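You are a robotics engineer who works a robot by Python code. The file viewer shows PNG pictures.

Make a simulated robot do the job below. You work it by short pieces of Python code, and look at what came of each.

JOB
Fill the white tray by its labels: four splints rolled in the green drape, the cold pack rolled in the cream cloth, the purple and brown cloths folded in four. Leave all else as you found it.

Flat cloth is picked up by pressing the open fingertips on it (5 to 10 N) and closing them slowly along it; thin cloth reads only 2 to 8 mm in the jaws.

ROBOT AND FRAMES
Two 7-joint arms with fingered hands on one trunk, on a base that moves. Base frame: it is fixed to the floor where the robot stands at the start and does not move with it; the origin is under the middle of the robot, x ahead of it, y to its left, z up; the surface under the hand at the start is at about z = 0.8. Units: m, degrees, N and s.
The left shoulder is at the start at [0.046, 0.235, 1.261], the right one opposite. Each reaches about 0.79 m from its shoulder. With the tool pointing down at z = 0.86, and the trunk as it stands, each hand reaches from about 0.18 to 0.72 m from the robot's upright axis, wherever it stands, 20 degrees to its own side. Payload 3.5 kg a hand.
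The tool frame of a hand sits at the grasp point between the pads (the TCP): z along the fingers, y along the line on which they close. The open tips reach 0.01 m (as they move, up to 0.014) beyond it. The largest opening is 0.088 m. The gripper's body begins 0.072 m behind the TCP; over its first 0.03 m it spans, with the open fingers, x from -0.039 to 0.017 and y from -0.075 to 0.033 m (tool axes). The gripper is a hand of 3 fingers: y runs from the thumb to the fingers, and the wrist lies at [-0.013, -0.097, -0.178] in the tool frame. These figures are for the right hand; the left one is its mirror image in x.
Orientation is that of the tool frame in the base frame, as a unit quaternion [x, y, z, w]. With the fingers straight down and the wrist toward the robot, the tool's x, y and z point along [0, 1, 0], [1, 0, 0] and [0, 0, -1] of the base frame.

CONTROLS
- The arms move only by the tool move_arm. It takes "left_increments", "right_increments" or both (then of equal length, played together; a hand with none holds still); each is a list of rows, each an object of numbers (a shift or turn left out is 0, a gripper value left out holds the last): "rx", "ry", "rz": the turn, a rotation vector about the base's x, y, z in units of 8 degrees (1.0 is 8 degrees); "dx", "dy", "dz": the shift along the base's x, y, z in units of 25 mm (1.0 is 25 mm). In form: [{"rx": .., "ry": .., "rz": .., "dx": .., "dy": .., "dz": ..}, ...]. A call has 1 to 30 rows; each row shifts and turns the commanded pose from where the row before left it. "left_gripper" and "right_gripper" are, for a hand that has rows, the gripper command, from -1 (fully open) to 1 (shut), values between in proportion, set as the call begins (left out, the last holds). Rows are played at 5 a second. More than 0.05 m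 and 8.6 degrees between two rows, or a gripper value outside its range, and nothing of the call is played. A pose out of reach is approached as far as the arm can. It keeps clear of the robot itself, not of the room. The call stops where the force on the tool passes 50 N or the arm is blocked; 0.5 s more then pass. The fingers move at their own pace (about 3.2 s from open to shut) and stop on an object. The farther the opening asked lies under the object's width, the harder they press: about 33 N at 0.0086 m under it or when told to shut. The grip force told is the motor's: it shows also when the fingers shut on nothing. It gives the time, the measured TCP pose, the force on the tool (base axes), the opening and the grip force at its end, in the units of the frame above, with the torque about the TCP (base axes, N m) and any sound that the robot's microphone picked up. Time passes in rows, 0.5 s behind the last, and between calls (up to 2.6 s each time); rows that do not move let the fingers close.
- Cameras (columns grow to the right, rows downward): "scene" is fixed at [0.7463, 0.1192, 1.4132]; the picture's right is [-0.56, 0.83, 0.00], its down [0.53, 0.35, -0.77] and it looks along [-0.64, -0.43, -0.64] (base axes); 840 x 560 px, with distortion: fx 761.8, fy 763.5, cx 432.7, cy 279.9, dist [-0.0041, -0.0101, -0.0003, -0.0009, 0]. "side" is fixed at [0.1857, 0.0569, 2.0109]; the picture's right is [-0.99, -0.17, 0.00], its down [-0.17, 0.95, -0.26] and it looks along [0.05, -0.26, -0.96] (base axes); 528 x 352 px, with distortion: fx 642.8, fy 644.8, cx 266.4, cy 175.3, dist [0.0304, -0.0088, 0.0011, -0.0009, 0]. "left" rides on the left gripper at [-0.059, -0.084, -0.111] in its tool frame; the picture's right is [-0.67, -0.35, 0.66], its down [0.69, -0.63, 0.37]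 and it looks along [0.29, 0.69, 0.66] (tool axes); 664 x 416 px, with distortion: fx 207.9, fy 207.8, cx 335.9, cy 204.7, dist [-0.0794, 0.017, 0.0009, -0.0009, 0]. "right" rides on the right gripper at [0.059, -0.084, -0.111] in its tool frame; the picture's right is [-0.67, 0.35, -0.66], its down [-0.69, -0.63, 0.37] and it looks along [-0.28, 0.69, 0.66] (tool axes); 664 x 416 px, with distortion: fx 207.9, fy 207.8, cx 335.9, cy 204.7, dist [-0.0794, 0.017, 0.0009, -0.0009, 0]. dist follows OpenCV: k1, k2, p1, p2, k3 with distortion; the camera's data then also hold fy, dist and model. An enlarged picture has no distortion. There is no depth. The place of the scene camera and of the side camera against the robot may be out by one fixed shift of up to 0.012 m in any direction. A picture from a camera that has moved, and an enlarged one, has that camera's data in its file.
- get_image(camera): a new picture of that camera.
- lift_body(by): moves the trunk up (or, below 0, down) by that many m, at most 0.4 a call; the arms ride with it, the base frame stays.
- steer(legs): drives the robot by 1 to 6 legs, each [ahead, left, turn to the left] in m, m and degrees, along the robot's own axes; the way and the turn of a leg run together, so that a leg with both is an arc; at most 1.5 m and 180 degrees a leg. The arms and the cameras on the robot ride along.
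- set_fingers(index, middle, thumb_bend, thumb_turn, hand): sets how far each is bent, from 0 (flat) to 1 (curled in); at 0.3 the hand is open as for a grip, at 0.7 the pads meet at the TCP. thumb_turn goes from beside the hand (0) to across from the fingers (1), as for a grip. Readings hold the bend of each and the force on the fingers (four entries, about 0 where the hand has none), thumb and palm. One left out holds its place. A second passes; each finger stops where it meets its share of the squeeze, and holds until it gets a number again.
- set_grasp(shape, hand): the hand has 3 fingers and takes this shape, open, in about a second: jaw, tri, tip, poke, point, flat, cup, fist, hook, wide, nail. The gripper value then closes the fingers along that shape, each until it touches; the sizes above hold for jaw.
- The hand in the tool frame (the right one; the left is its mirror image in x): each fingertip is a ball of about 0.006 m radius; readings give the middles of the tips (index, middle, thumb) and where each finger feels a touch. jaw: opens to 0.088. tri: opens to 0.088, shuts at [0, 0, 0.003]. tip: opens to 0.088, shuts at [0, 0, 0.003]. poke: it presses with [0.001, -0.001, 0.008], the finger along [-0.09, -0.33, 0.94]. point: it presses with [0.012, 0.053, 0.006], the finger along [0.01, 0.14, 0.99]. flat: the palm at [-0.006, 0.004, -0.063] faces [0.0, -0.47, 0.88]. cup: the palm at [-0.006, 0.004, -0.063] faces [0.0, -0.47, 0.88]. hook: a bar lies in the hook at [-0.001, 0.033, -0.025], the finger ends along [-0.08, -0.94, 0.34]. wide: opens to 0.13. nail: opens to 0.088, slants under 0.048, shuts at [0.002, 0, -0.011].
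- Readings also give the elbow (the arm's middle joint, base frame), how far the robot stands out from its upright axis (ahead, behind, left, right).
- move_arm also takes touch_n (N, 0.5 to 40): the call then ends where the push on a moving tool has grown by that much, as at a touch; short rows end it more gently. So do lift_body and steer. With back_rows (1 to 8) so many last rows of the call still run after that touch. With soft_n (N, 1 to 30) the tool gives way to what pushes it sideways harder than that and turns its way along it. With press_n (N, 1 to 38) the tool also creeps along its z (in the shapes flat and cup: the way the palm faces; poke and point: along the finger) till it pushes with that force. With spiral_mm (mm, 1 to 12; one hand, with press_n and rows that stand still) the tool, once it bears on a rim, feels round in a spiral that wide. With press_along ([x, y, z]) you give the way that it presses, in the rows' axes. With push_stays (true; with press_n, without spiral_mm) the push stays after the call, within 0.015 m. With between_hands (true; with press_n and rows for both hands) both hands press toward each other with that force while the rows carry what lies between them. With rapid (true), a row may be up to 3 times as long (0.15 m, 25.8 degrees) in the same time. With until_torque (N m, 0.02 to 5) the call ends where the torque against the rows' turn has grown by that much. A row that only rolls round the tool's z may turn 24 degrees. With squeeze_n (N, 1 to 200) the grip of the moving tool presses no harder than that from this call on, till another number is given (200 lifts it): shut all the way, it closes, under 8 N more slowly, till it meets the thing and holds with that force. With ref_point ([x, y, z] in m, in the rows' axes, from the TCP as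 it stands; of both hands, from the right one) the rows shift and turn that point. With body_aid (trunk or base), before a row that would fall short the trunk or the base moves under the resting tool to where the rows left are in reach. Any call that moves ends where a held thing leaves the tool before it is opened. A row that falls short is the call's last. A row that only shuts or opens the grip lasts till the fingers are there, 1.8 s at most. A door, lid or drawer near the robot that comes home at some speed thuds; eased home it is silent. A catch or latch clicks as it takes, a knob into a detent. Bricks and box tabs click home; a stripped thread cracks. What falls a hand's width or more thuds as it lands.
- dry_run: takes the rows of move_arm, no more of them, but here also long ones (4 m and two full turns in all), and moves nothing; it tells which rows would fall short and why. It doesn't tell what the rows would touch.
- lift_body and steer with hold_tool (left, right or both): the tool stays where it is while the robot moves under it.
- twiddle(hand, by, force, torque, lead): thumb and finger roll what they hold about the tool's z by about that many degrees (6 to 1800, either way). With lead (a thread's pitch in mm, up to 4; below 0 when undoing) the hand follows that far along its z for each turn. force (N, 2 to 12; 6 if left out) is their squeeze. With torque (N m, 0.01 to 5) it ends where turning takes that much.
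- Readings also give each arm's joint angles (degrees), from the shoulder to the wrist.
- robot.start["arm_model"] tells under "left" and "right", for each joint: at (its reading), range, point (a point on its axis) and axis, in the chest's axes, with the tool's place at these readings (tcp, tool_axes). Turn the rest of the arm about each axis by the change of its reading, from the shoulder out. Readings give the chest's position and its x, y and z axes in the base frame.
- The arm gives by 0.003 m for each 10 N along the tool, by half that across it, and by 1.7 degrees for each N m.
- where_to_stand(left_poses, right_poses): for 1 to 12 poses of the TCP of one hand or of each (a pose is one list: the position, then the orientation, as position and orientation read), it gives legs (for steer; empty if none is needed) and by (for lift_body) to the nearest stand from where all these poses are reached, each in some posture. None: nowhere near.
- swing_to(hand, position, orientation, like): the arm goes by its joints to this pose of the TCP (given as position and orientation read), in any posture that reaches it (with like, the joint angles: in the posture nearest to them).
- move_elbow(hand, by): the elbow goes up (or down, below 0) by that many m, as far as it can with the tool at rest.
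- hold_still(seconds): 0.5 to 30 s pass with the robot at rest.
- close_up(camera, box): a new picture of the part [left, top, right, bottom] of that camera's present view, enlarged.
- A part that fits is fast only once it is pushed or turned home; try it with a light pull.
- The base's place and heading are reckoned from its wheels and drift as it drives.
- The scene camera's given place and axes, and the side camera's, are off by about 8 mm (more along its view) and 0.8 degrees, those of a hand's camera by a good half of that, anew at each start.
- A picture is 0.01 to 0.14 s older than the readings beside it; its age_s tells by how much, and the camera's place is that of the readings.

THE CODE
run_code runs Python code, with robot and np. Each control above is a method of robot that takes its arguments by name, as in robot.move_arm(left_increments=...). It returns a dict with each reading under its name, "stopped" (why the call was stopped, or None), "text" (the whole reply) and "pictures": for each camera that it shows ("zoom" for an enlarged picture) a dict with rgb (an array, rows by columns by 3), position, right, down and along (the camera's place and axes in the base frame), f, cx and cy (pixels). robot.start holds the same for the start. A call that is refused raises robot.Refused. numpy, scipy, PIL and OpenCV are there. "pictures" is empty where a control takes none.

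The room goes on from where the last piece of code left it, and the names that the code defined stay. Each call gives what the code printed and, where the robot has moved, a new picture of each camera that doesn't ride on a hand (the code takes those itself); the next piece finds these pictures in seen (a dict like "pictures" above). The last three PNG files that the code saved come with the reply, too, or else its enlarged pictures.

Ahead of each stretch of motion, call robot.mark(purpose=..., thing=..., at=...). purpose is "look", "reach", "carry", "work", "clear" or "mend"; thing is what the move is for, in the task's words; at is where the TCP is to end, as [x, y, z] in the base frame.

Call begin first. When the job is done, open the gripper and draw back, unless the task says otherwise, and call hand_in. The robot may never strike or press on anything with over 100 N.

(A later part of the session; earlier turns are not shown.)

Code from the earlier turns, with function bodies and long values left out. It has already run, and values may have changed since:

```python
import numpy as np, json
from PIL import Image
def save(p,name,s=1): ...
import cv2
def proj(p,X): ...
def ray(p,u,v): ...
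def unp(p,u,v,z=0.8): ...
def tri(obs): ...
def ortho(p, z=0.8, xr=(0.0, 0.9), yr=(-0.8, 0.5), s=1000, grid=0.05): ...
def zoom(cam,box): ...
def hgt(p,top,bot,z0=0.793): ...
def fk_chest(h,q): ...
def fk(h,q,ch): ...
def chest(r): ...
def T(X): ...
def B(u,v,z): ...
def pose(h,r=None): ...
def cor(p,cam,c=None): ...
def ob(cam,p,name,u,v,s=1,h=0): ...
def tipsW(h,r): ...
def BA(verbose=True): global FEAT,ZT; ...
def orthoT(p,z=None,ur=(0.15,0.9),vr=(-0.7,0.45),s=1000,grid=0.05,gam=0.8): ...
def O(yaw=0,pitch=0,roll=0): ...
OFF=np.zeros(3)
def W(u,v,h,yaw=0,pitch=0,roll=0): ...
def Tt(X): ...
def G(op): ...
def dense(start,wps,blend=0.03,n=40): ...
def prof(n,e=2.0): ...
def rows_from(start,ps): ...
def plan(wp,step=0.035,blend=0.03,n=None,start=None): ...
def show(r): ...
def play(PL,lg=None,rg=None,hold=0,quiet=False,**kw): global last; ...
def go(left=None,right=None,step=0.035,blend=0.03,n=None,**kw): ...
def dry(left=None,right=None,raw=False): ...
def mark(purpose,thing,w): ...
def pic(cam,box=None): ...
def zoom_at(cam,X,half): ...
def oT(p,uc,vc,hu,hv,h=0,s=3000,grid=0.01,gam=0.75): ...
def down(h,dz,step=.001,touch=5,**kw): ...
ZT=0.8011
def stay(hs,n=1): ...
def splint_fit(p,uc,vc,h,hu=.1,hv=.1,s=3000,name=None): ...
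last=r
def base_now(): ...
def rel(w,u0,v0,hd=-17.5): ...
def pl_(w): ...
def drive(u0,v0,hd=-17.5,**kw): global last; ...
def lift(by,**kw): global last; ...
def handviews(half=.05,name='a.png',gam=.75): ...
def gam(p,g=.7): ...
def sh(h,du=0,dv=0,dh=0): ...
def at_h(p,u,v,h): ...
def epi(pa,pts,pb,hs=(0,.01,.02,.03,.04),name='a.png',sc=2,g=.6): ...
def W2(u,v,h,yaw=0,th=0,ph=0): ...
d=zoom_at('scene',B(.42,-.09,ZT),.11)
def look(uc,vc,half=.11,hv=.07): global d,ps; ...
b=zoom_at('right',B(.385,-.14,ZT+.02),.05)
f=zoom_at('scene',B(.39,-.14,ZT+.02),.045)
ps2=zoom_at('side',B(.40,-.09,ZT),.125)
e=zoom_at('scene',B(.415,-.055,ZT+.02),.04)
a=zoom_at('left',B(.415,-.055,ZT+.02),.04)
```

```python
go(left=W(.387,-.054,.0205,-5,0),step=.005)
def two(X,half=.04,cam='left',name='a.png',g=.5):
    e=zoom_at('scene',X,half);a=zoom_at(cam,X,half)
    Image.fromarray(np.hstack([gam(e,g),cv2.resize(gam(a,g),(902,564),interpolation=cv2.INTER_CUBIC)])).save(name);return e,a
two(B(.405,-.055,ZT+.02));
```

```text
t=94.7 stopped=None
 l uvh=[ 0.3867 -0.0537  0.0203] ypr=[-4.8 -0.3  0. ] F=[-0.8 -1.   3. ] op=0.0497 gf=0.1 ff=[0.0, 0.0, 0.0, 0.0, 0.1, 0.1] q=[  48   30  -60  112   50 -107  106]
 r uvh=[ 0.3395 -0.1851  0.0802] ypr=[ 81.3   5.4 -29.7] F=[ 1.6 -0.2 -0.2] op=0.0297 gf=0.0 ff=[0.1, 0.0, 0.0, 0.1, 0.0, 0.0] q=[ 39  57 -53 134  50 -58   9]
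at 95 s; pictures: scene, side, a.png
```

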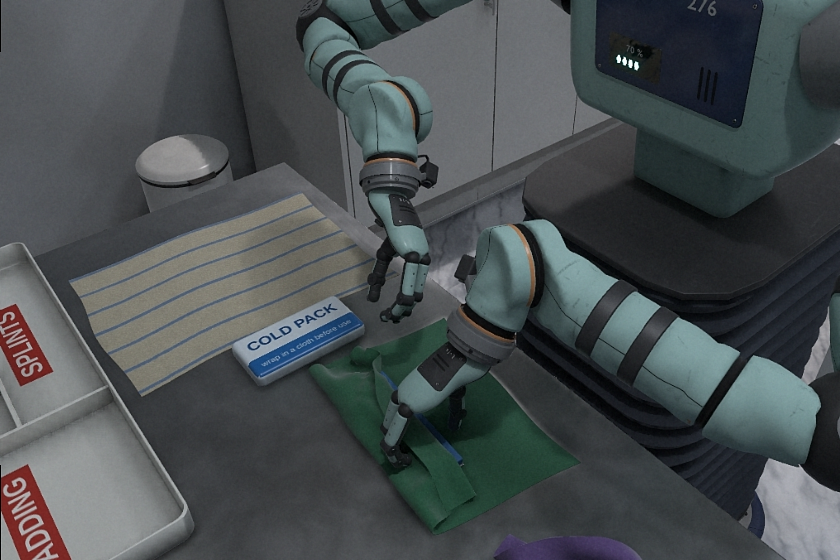

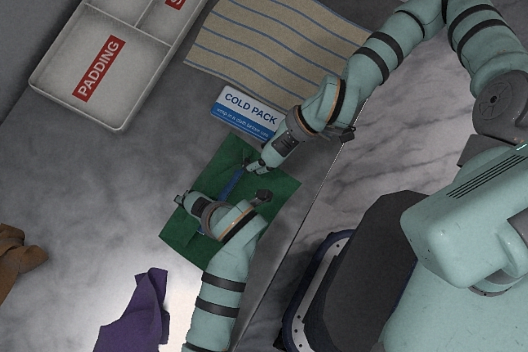

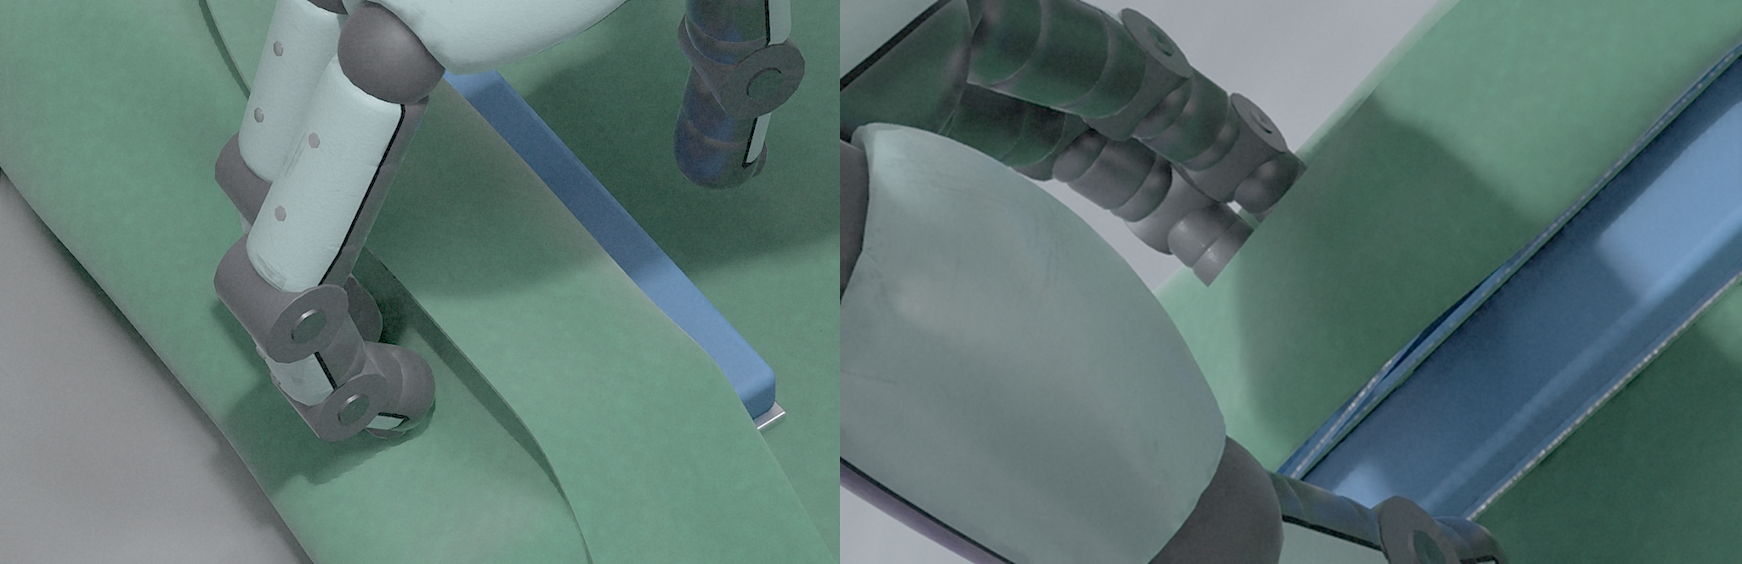

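```python
e,a=two(B(.405,-.055,ZT+.02))
epi(e,[(375,250),(440,330),(500,395),(545,460),(215,0),(240,80),(600,240),(700,345)],a,hs=(.015,.02,.025,.03,.035),name='b.png',sc=2,g=.5)
print(Tt(tipsW('left',last)).round(4))
rr=zoom_at('right',B(.40,-.075,ZT+.02),.05);Image.fromarray(gam(rr,.5)).resize((1328,830),Image.LANCZOS).save('c.png')
```

```text
0 [[0.404, -0.068], [0.407, -0.065], [0.409, -0.061], [0.411, -0.058], [0.413, -0.055]]
1 [[0.406, -0.05], [0.408, -0.047], [0.41, -0.044], [0.412, -0.041], [0.415, -0.038]]
2 [[0.406, -0.036], [0.408, -0.033], [0.411, -0.03], [0.413, -0.027], [0.415, -0.024]]
3 [[0.408, -0.023], [0.41, -0.02], [0.412, -0.017], [0.415, -0.014], [0.417, -0.011]]
4 [[0.394, -0.122], [0.397, -0.118], [0.399, -0.114], [0.401, -0.111], [0.404, -0.107]]
5 [[0.401, -0.107], [0.403, -0.103], [0.405, -0.099], [0.408, -0.096], [0.41, -0.092]]
6 [[0.378, -0.049], [0.38, -0.045], [0.383, -0.042], [0.385, -0.039], [0.388, -0.036]]
7 [[0.379, -0.025], [0.381, -0.022], [0.383, -0.019], [0.386, -0.016], [0.388, -0.013]]
[[ 0.4179 -0.0618  0.0168]
 [ 0.4193 -0.0476  0.0174]
 [ 0.355  -0.0508  0.0175]]
at 95 s; pictures: a.png, b.png, c.png
```

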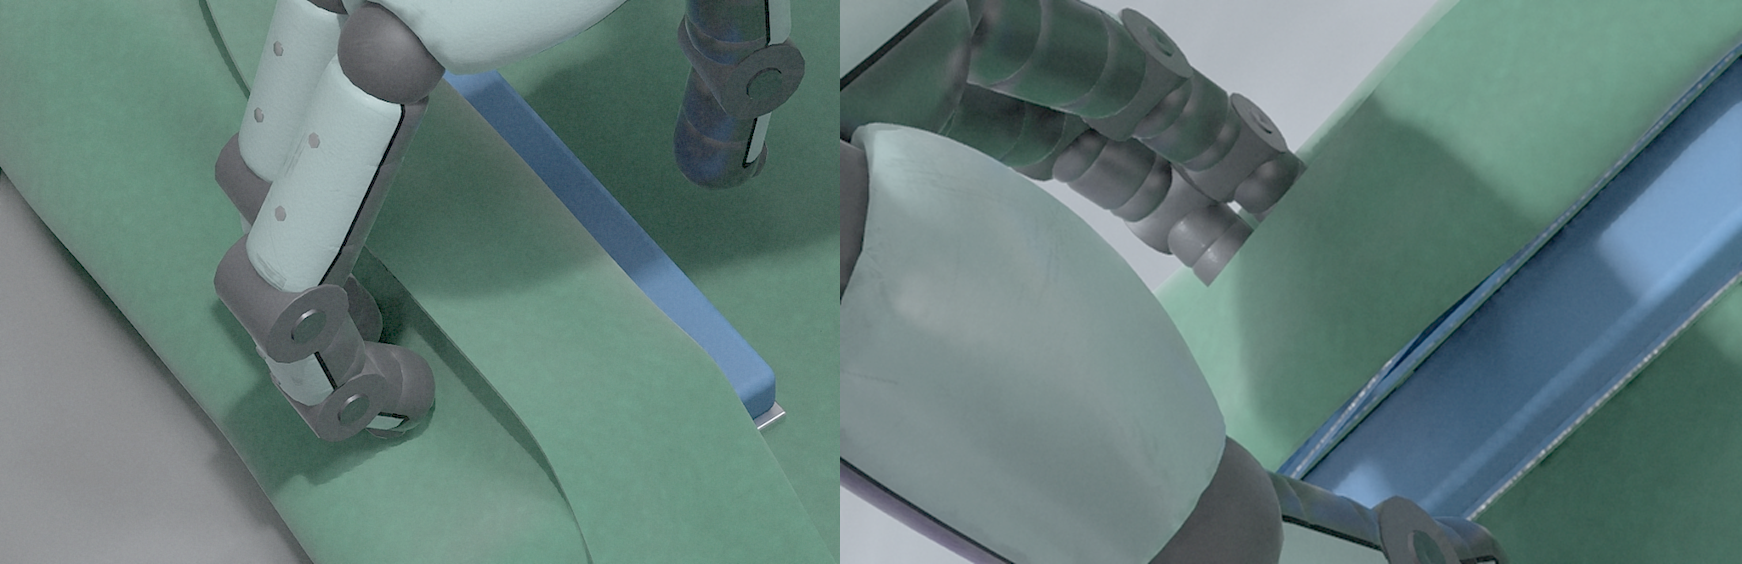

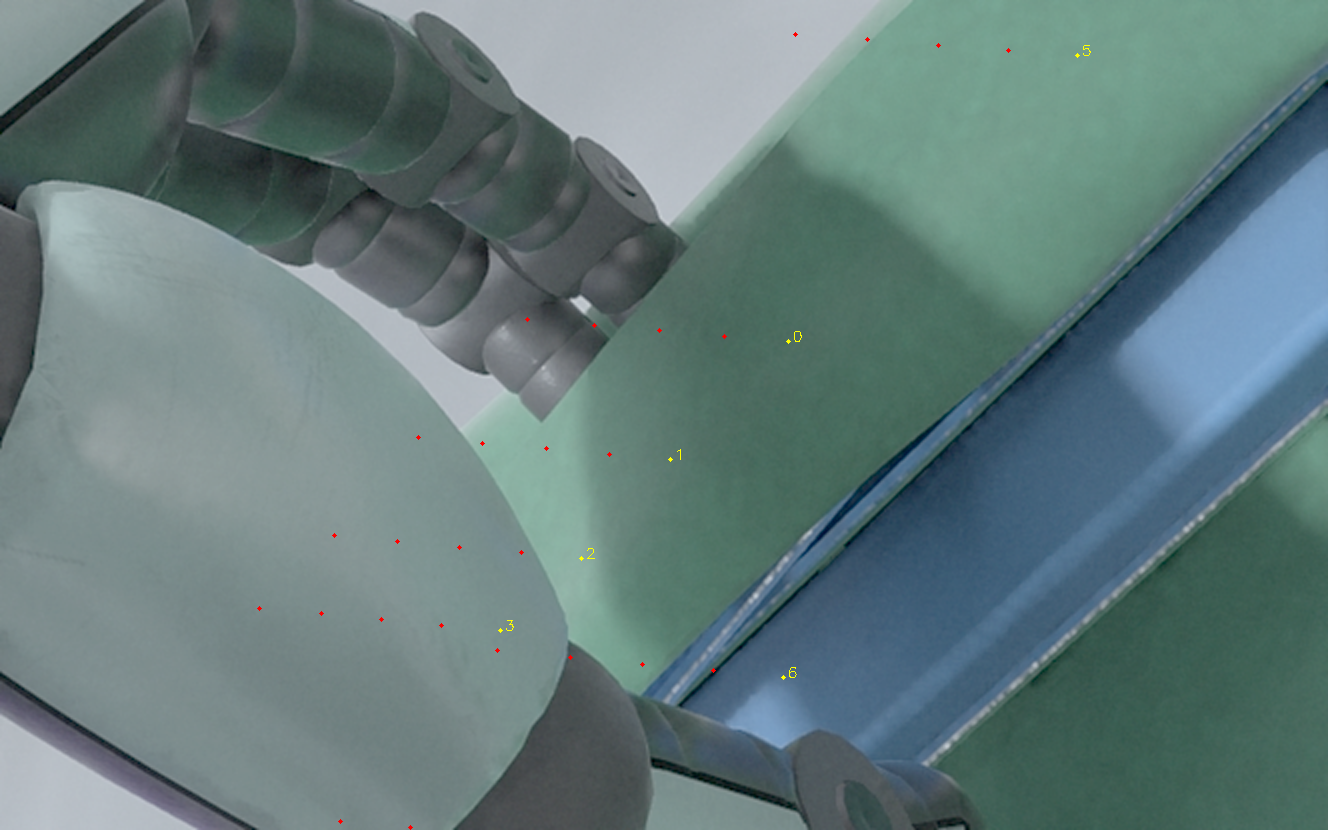

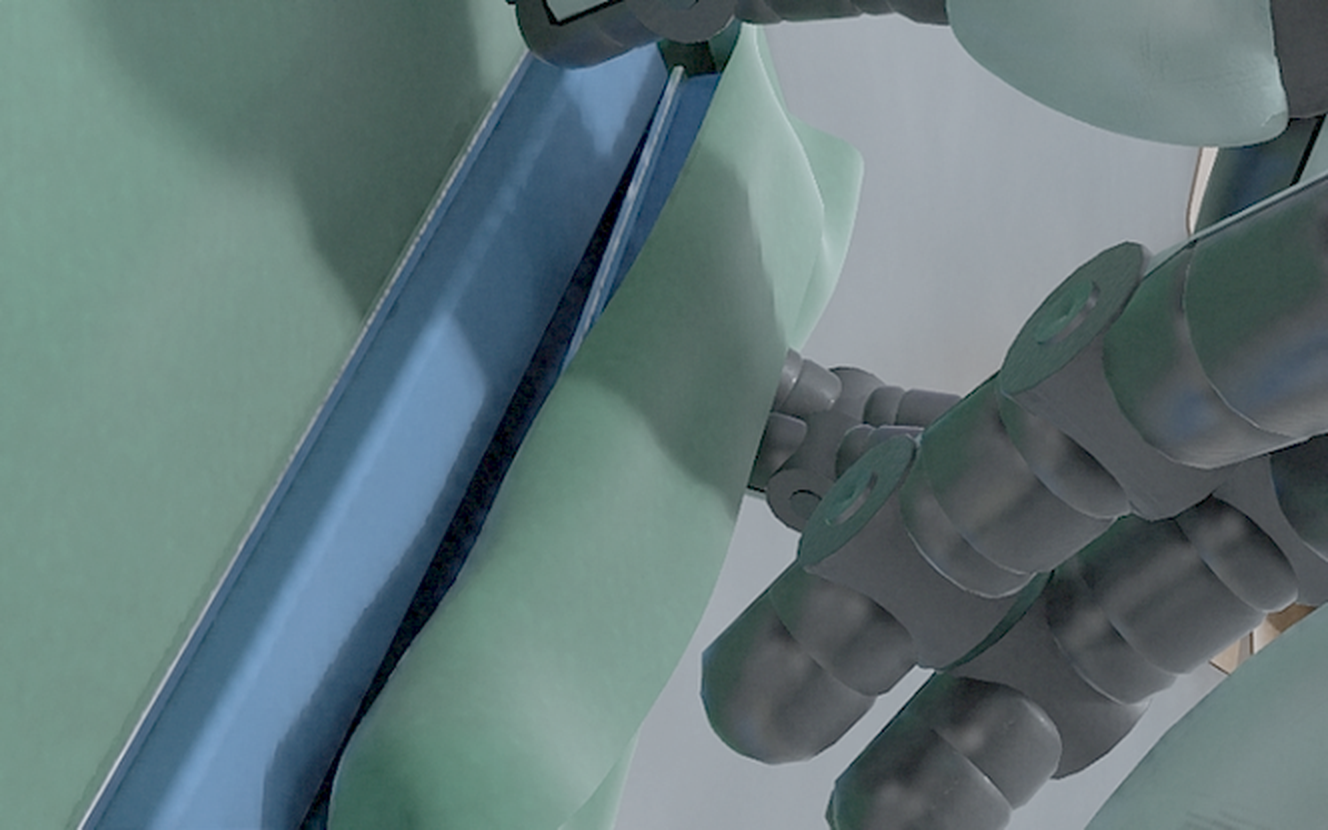

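```python
go(left=[W(.384,-.054,.0235,-5,0),W(.377,-.053,.0255,-5,0),W(.371,-.053,.032,-5,0),W(.362,-.052,.034,-5,0)],step=.007,blend=.004)
two(B(.39,-.06,ZT+.025),.06);
```

```text
t=96.4 stopped=None
 l uvh=[ 0.3623 -0.0523  0.0346] ypr=[-4.8  0.1 -0.3] F=[-1.6 -2.4  0.4] op=0.0497 gf=0.1 ff=[0.0, 0.0, 0.0, 0.0, 0.1, 0.0] q=[  47   31  -60  118   53 -114  110]
 r uvh=[ 0.3394 -0.185   0.0802] ypr=[ 81.3   5.4 -29.7] F=[ 1.8 -0.2 -0.2] op=0.0297 gf=0.0 ff=[0.0, 0.1, 0.1, 0.1, 0.0, 0.0] q=[ 39  57 -53 134  50 -58   9]
at 96 s; pictures: scene, side, a.png
```

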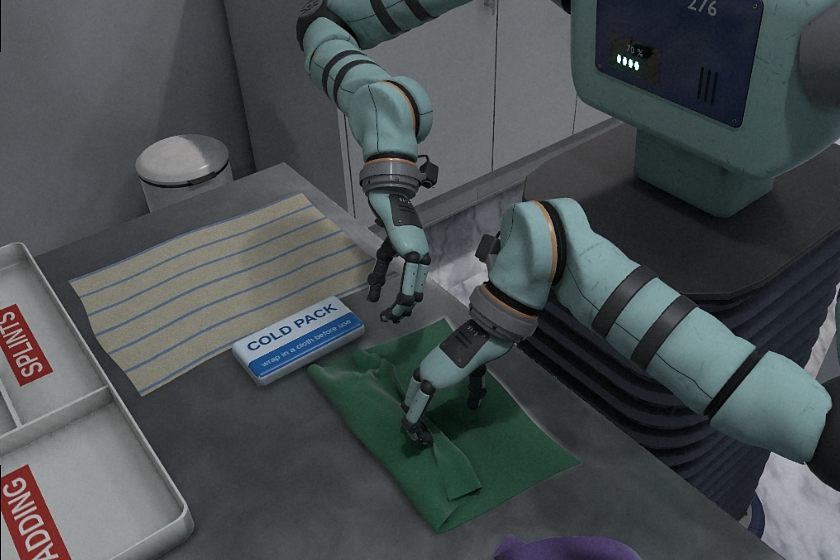

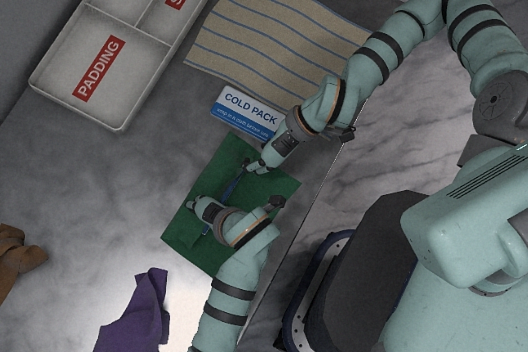

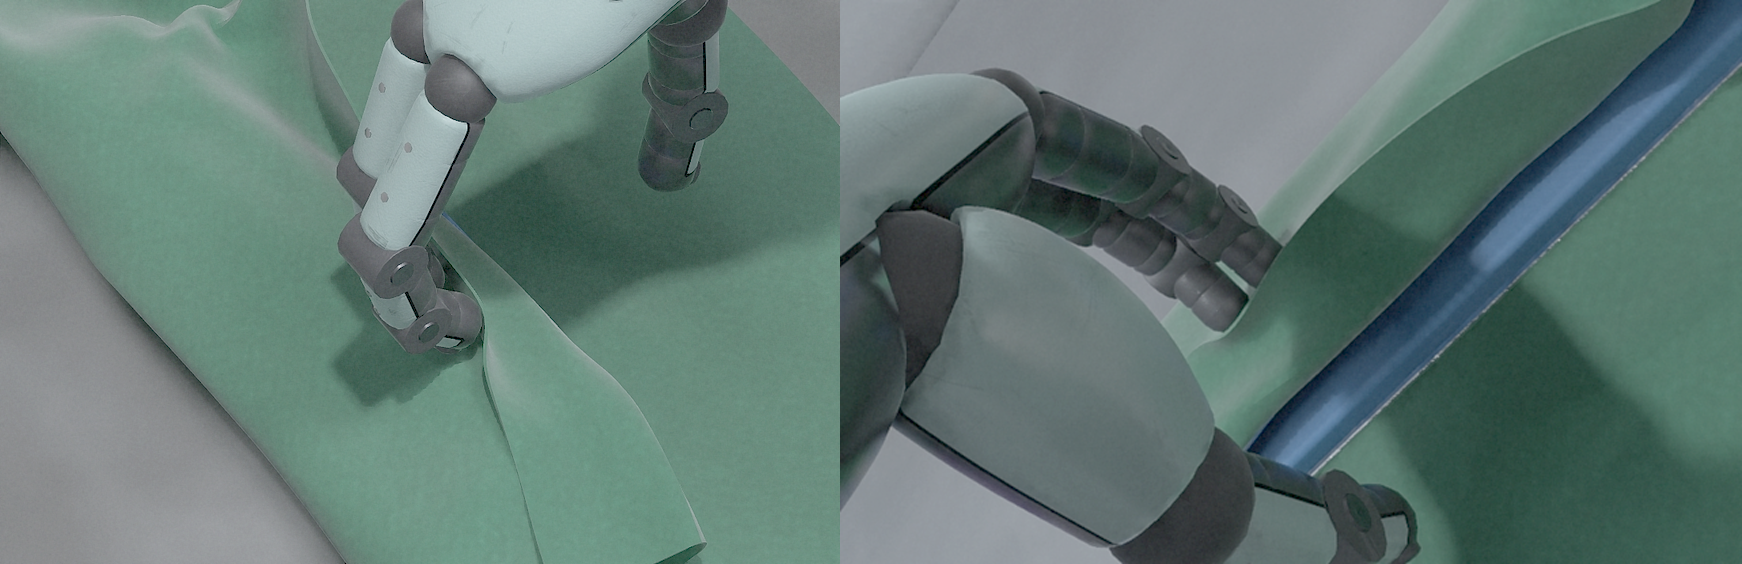

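```python
def FB(u,v,h,yaw=0,pitch=0,y=.0315,roll=0):
    r=O(yaw,pitch,roll);return (B(u,v,ZT+h)+OFF-r.apply([0,y,.003]),r)
go(left=[FB(.378,-.05,.0295,-5),FB(.362,-.047,.023,-5),FB(.352,-.045,.016,-5)],step=.009,blend=.006)
two(B(.38,-.07,ZT+.02),.09);
```

```text
t=98.1 stopped=None
 l uvh=[ 0.3209 -0.0425  0.0189] ypr=[-5.2  0.4  0.2] F=[-1.  -0.8  2. ] op=0.0497 gf=0.1 ff=[0.0, 0.1, 0.1, 0.0, 0.0, 0.0] q=[  42   32  -63  125   49 -118  114]
 r uvh=[ 0.3394 -0.185   0.0802] ypr=[ 81.3   5.4 -29.7] F=[ 1.8 -0.3 -0.1] op=0.0297 gf=0.0 ff=[0.0, 0.0, 0.0, 0.1, 0.0, 0.0] q=[ 39  57 -53 134  50 -58   9]
at 98 s; pictures: scene, side, a.png
```

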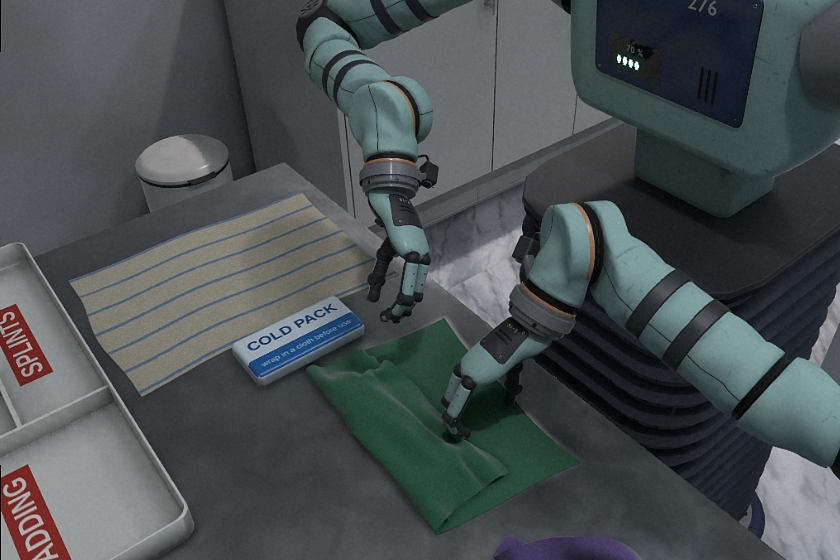

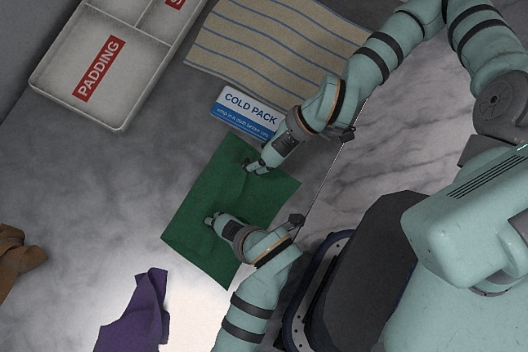

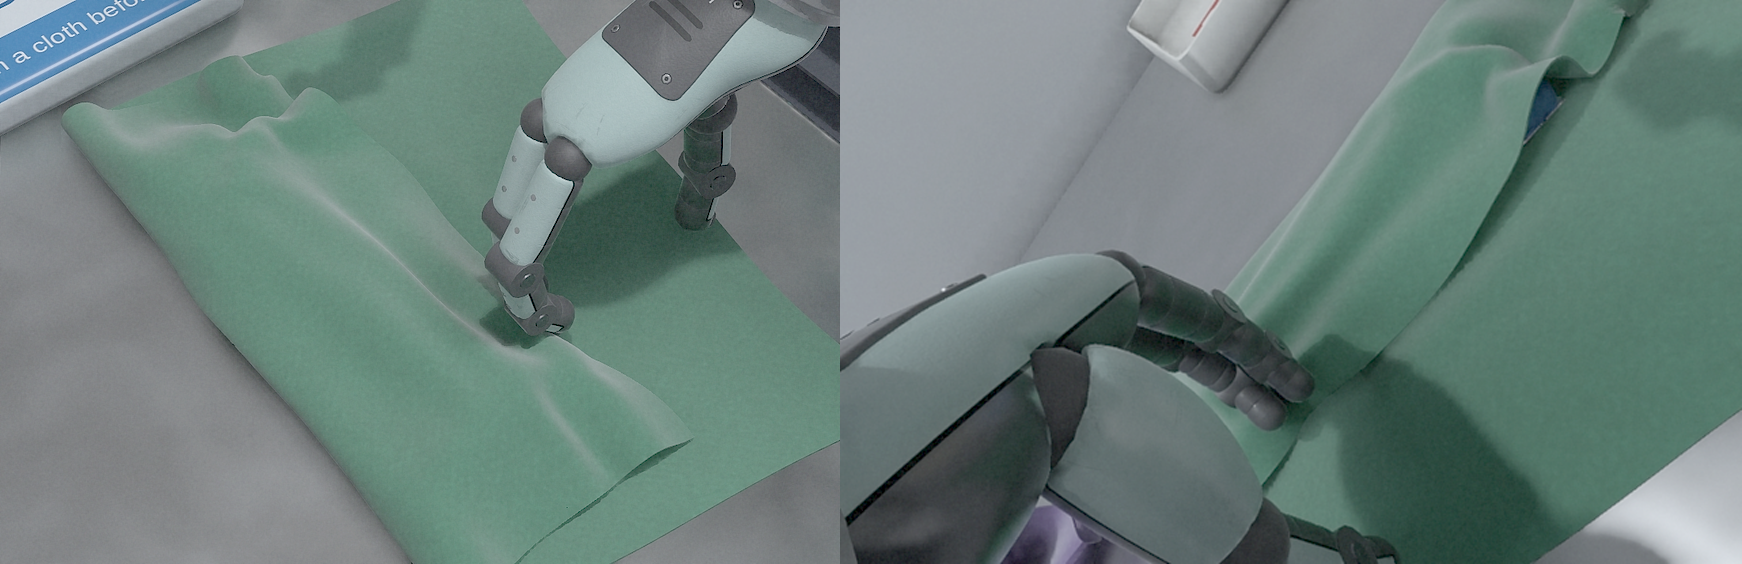

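```python
ps=zoom_at('side',B(.36,-.09,ZT),.15);Image.fromarray(oT(ps,.35,-.09,.12,.16,0.005,s=3500,grid=.01,gam=.55)).save('a.png')
pl=pic('left');pr=pic('right')
Image.fromarray(np.vstack([oT(zoom_at('left',B(.37,-.11,ZT),.10),.36,-.09,.08,.16,.005,s=3500,gam=.55),oT(zoom_at('right',B(.35,-.11,ZT),.13),.36,-.09,.08,.16,.005,s=3500,gam=.55)])).save('b.png')
e=zoom_at('scene',B(.39,.0,ZT+.01),.06);a=zoom_at('right',B(.385,-.16,ZT+.01),.06)
Image.fromarray(np.hstack([gam(e,.5),cv2.resize(gam(a,.5),(902,564),interpolation=cv2.INTER_CUBIC)])).save('c.png')
```

```text
at 98 s; pictures: a.png, b.png, c.png
```

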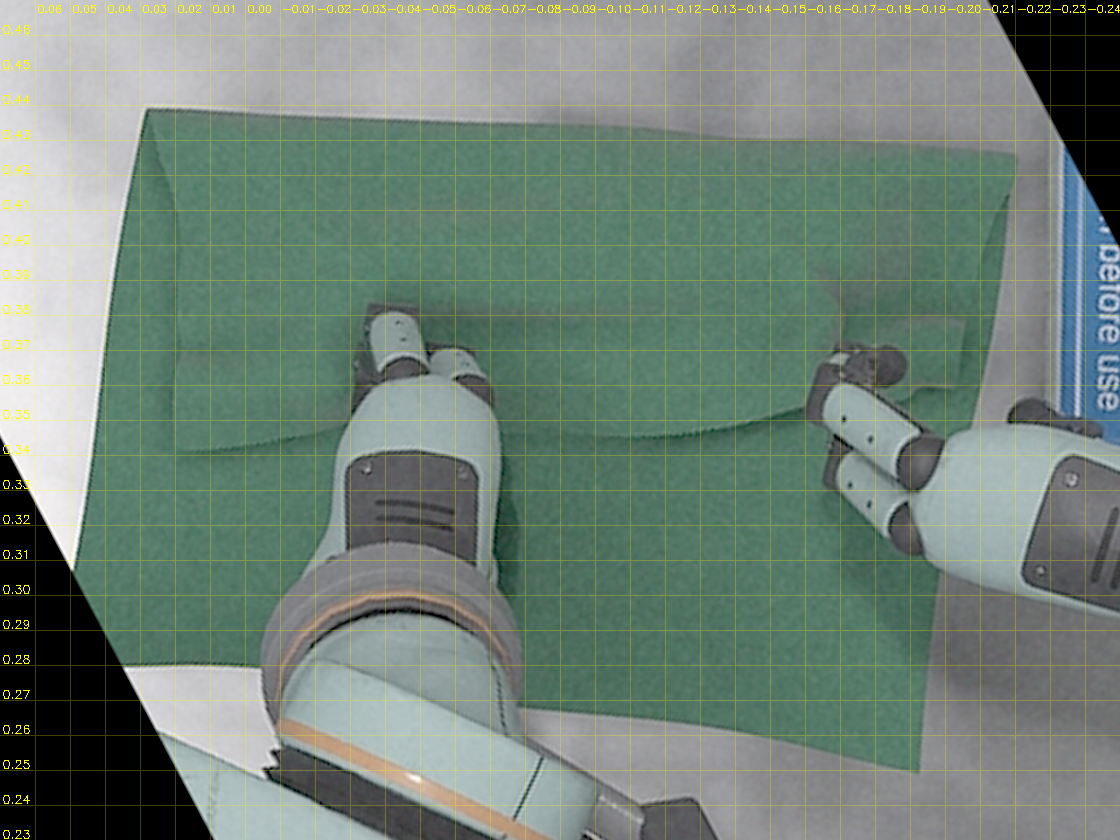

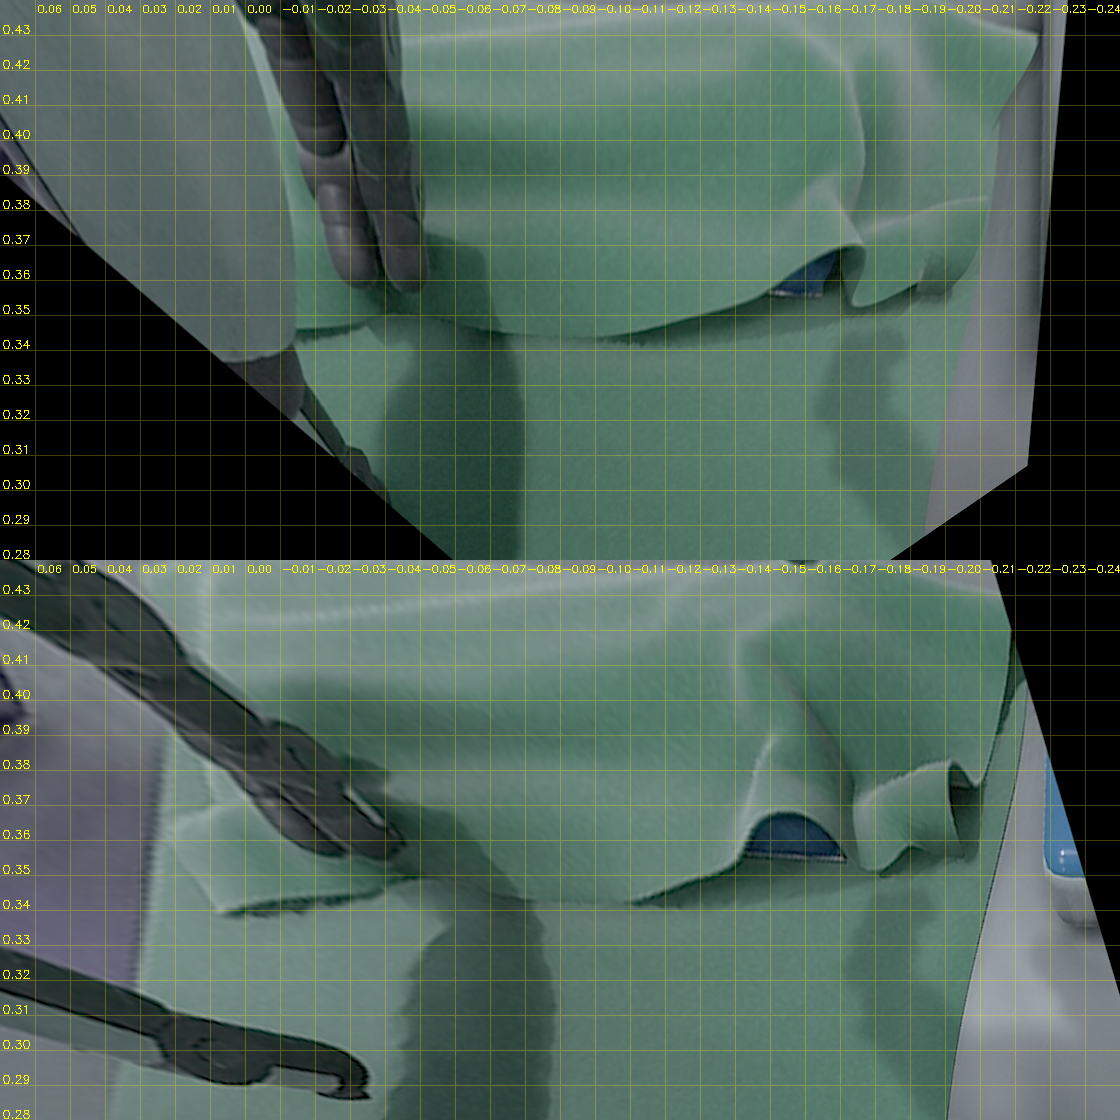

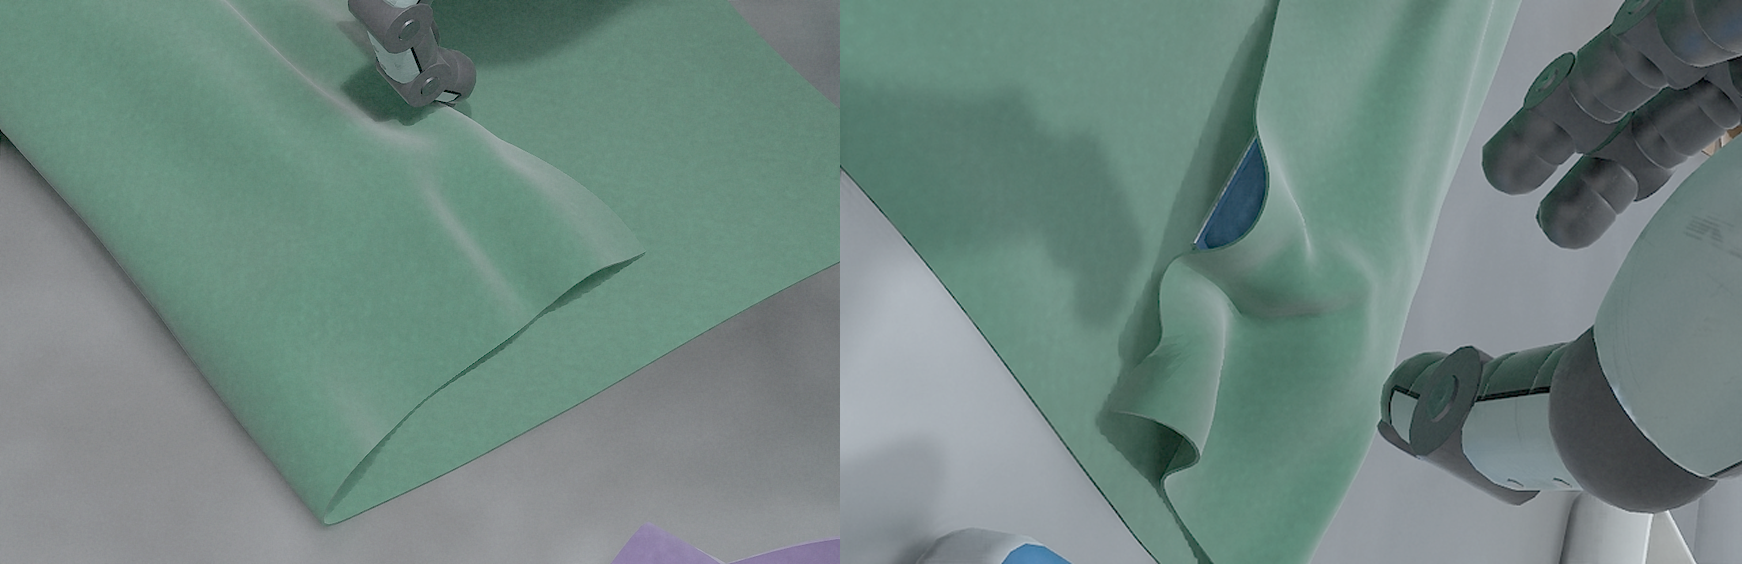

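```python
wl=W(.304,.017,.04,-4);wr=W(.280,-.166,.04,-8)
Lw=[W(.318,-.04,.04,-5),wl];Rw=[W2(.31,-.20,.08,35,12),wr]
r=dry(left=Lw+[W(.304,.017,.01,-4)],right=Rw+[W(.280,-.166,.01,-8)])
if 'every row' in r['text']:
    mark('reach','green drape',W(.280,-.166,.01,-8))
    go(left=Lw,right=Rw,lg=G(.027),rg=G(.027))
    pl=zoom_at('left',B(.30,.0,ZT),.07);pr=zoom_at('right',B(.275,-.15,ZT),.07)
    Image.fromarray(np.hstack([oT(pl,.305,.01,.06,.06,.001,s=5000),oT(pr,.285,-.155,.06,.06,.001,s=5000)])).save('a.png')
```

```text
every row is in reach
left fingertips at the last pose, as now bent (base frame): [[0.322, -0.09, 0.808], [0.328, -0.077, 0.808], [0.266, -0.063, 0.808]]
right fingertips at the last pose, as now bent (base frame): [[0.239, -0.247, 0.808], [0.233, -0.259, 0.808], [0.198, -0.233, 0.808]]
t=101.7 stopped=None
 l uvh=[0.3036 0.0181 0.0397] ypr=[-3.9 -0.3 -0.2] F=[-0.8 -3.6  0.8] op=0.0278 gf=0.0 ff=[0.0, 0.0, 0.1, 0.1, 0.0, 0.0] q=[  37   43  -58  136   53 -118  114]
 r uvh=[ 0.2796 -0.1652  0.0396] ypr=[-7.7 -0.4 -0.2] F=[ 0.2 -0.8  0.3] op=0.0267 gf=0.1 ff=[0.0, 0.0, 0.0, 0.1, 0.0, 0.1] q=[  14    9  -43  132   32 -137   98]
at 102 s; pictures: scene, side, a.png
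```

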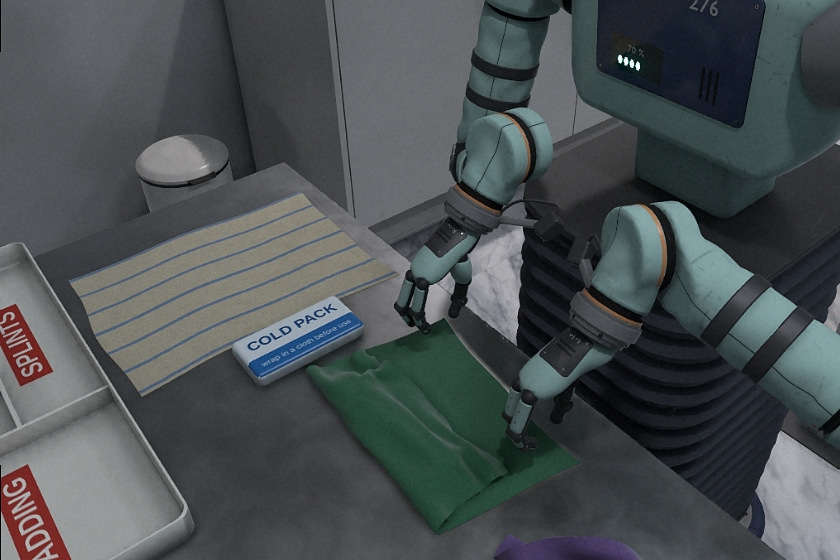

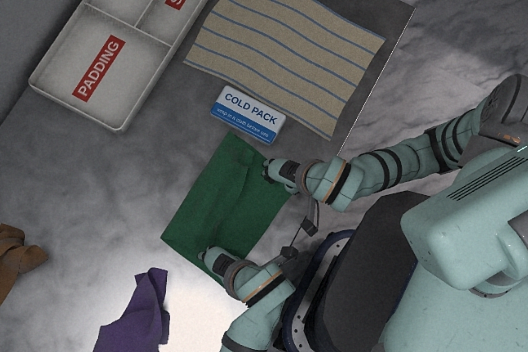

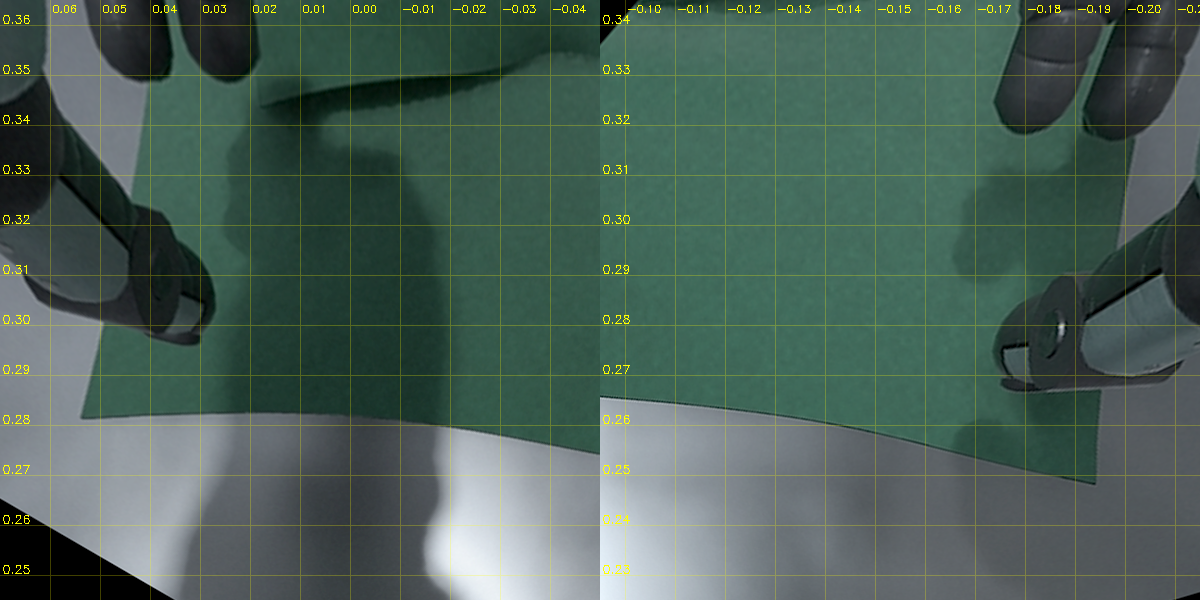

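```python
def pinch(hs,press=7,n1=6,n2=6,sq=7):
    r=play(stay(hs,n1),press_n=press)
    print([ (h,last[h+'_fingertips']) for h in hs])
    r=play(stay(hs,n2),lg=1 if 'left' in hs else None,rg=1 if 'right' in hs else None,press_n=press,squeeze_n=sq)
    print([ (h,last[h+'_fingertips']) for h in hs])
wl=W(.3085,.018,.0103,-3);wr=W(.281,-.165,.0103,-9)
mark('work','green drape',wr)
go(left=wl,right=wr,step=.015,quiet=True)
pinch(['left','right'])
handviews(.05,'b.png',.55);
d=zoom_at('scene',B(.34,-.08,ZT),.12);Image.fromarray(gam(d,.55)).save('c.png')
```

```text
t=104.3 stopped=None
 l uvh=[0.3088 0.018  0.0092] ypr=[-2.9  0.1  0.2] F=[-1.1 -1.2  8. ] op=0.0267 gf=0.0 ff=[0.3, 0.0, 0.0, 0.0, 0.1, 0.1] q=[  36   43  -61  131   45 -111  112]
 r uvh=[ 0.2809 -0.1652  0.0081] ypr=[-9.2  0.4 -0.1] F=[-0.3  0.3  5.1] op=0.0246 gf=4.4 ff=[0.0, 0.0, 0.0, 0.0, 0.1, 0.1] q=[  14   15  -47  128   27 -128  102]
[('left', [[-0.0048, 0.0181, 0.0036], [0.0095, 0.0206, 0.0031], [-0.0004, -0.021, 0.0024]]), ('right', [[0.0051, 0.0148, 0.0033], [-0.008, 0.018, 0.0033], [0.0006, -0.014, 0.0013]])]
t=107.1 stopped=None
 l uvh=[0.3082 0.0181 0.0097] ypr=[-2.9 -0.1  0.2] F=[-1.4 -2.8  4.9] op=0.0000 gf=7.2 ff=[0.0, 0.0, 0.1, 0.0, 0.4, 0.0] q=[  36   43  -61  131   46 -111  112]
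 r uvh=[ 0.2817 -0.165   0.0075] ypr=[-9.2  0.2  0.1] F=[-0.6  1.4  6.8] op=0.0084 gf=6.8 ff=[0.1, 0.1, 0.1, 0.0, 0.1, 0.0] q=[  14   15  -47  128   28 -128  101]
[('left', [[-0.006, 0.0017, 0.0032], [0.0101, -0.0001, 0.0036], [-0.0005, -0.0083, 0.0034]]), ('right', [[0.005, 0.0058, 0.002], [-0.0091, 0.007, 0.0017], [0.0012, -0.0056, 0.0014]])]
at 107 s; pictures: scene, side, b.png, c.png
```

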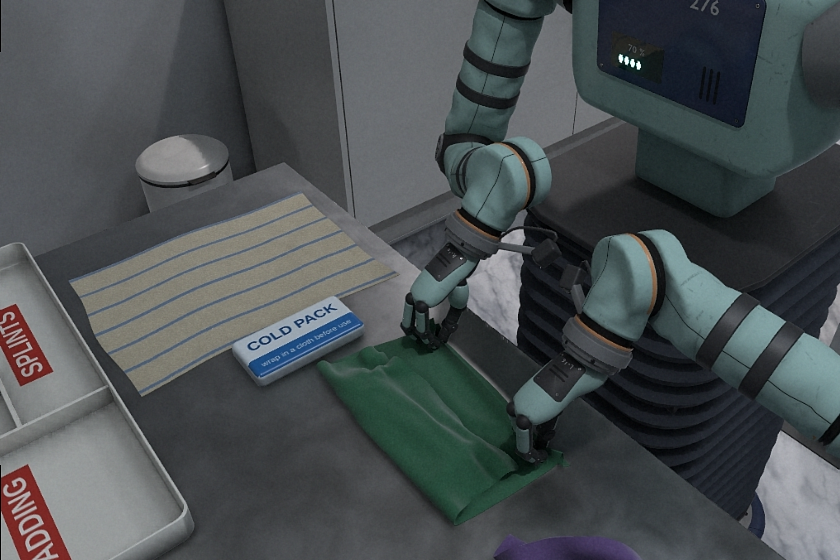

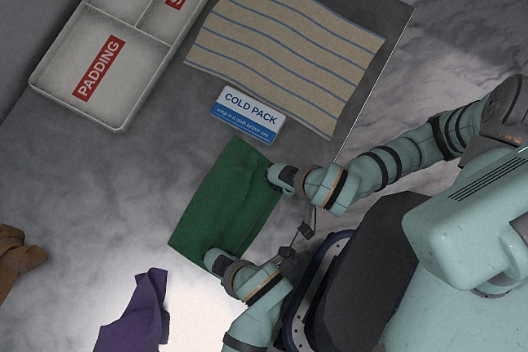

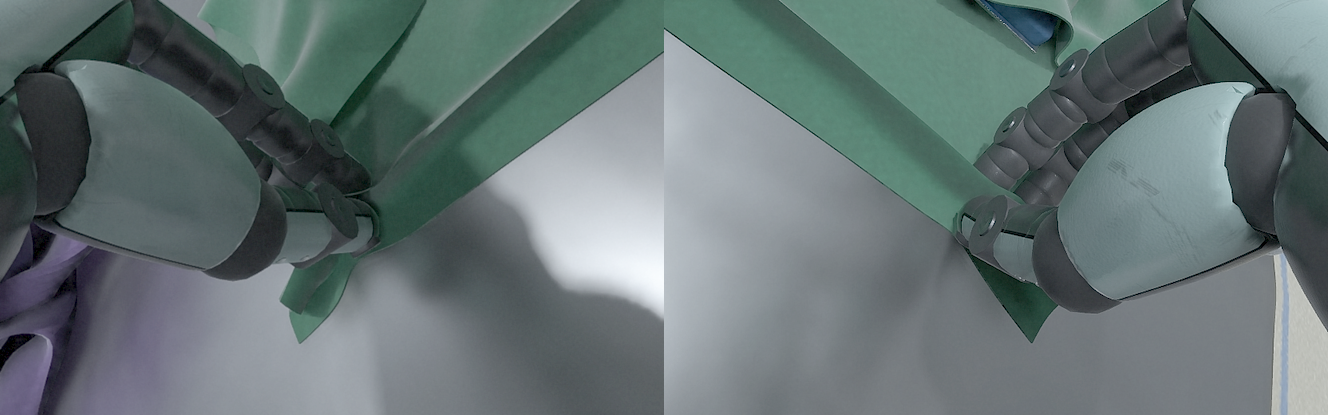

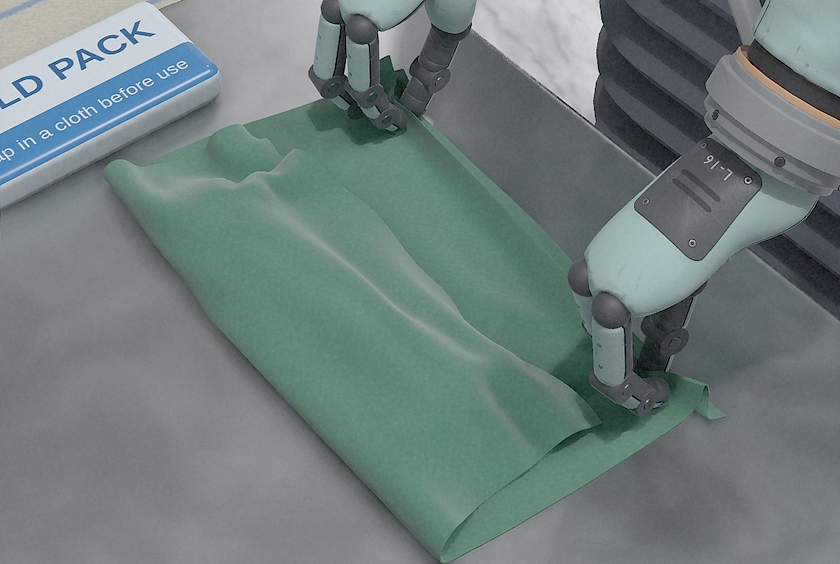

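```python
def pair(u,h,pitch,vc=-.075,sep=.184,yaw=-7.5):
    c=np.array([u,vc]);t=np.array([-np.sin(np.radians(yaw)),np.cos(np.radians(yaw))])
    l=c+t*sep/2;r=c-t*sep/2
    return W(l[0],l[1],h,yaw+2,pitch),W(r[0],r[1],h,yaw-2,pitch)
def gop(lst,**kw): return go(left=[p[0] for p in lst],right=[p[1] for p in lst],**kw)
pp=[pair(.305,.036,-5,-.0745),pair(.335,.056,-12,-.078),pair(.37,.059,-20,-.082)]
mark('work','green drape',pp[-1][1])
gop(pp,step=.014,blend=.02)
look(.37,-.09,.10)
```

```text
t=109.6 stopped=None
 l uvh=[0.3825 0.0097 0.0575] ypr=[ -5.7 -19.6  -0. ] F=[-2.9 -1.9 -0.2] op=0.0000 gf=7.5 ff=[0.0, 0.0, 0.0, 0.0, 0.0, 0.1] q=[  53   40  -50  110   84 -115  100]
 r uvh=[ 0.3578 -0.1732  0.056 ] ypr=[ -9.7 -20.2  -0.1] F=[ 0.   0.  -0.7] op=0.0078 gf=7.4 ff=[0.0, 0.1, 0.0, 0.1, 0.0, 0.1] q=[  28   -7  -15  111   61 -162   99]
at 110 s; pictures: scene, side, b.png, c.png, a.png
```

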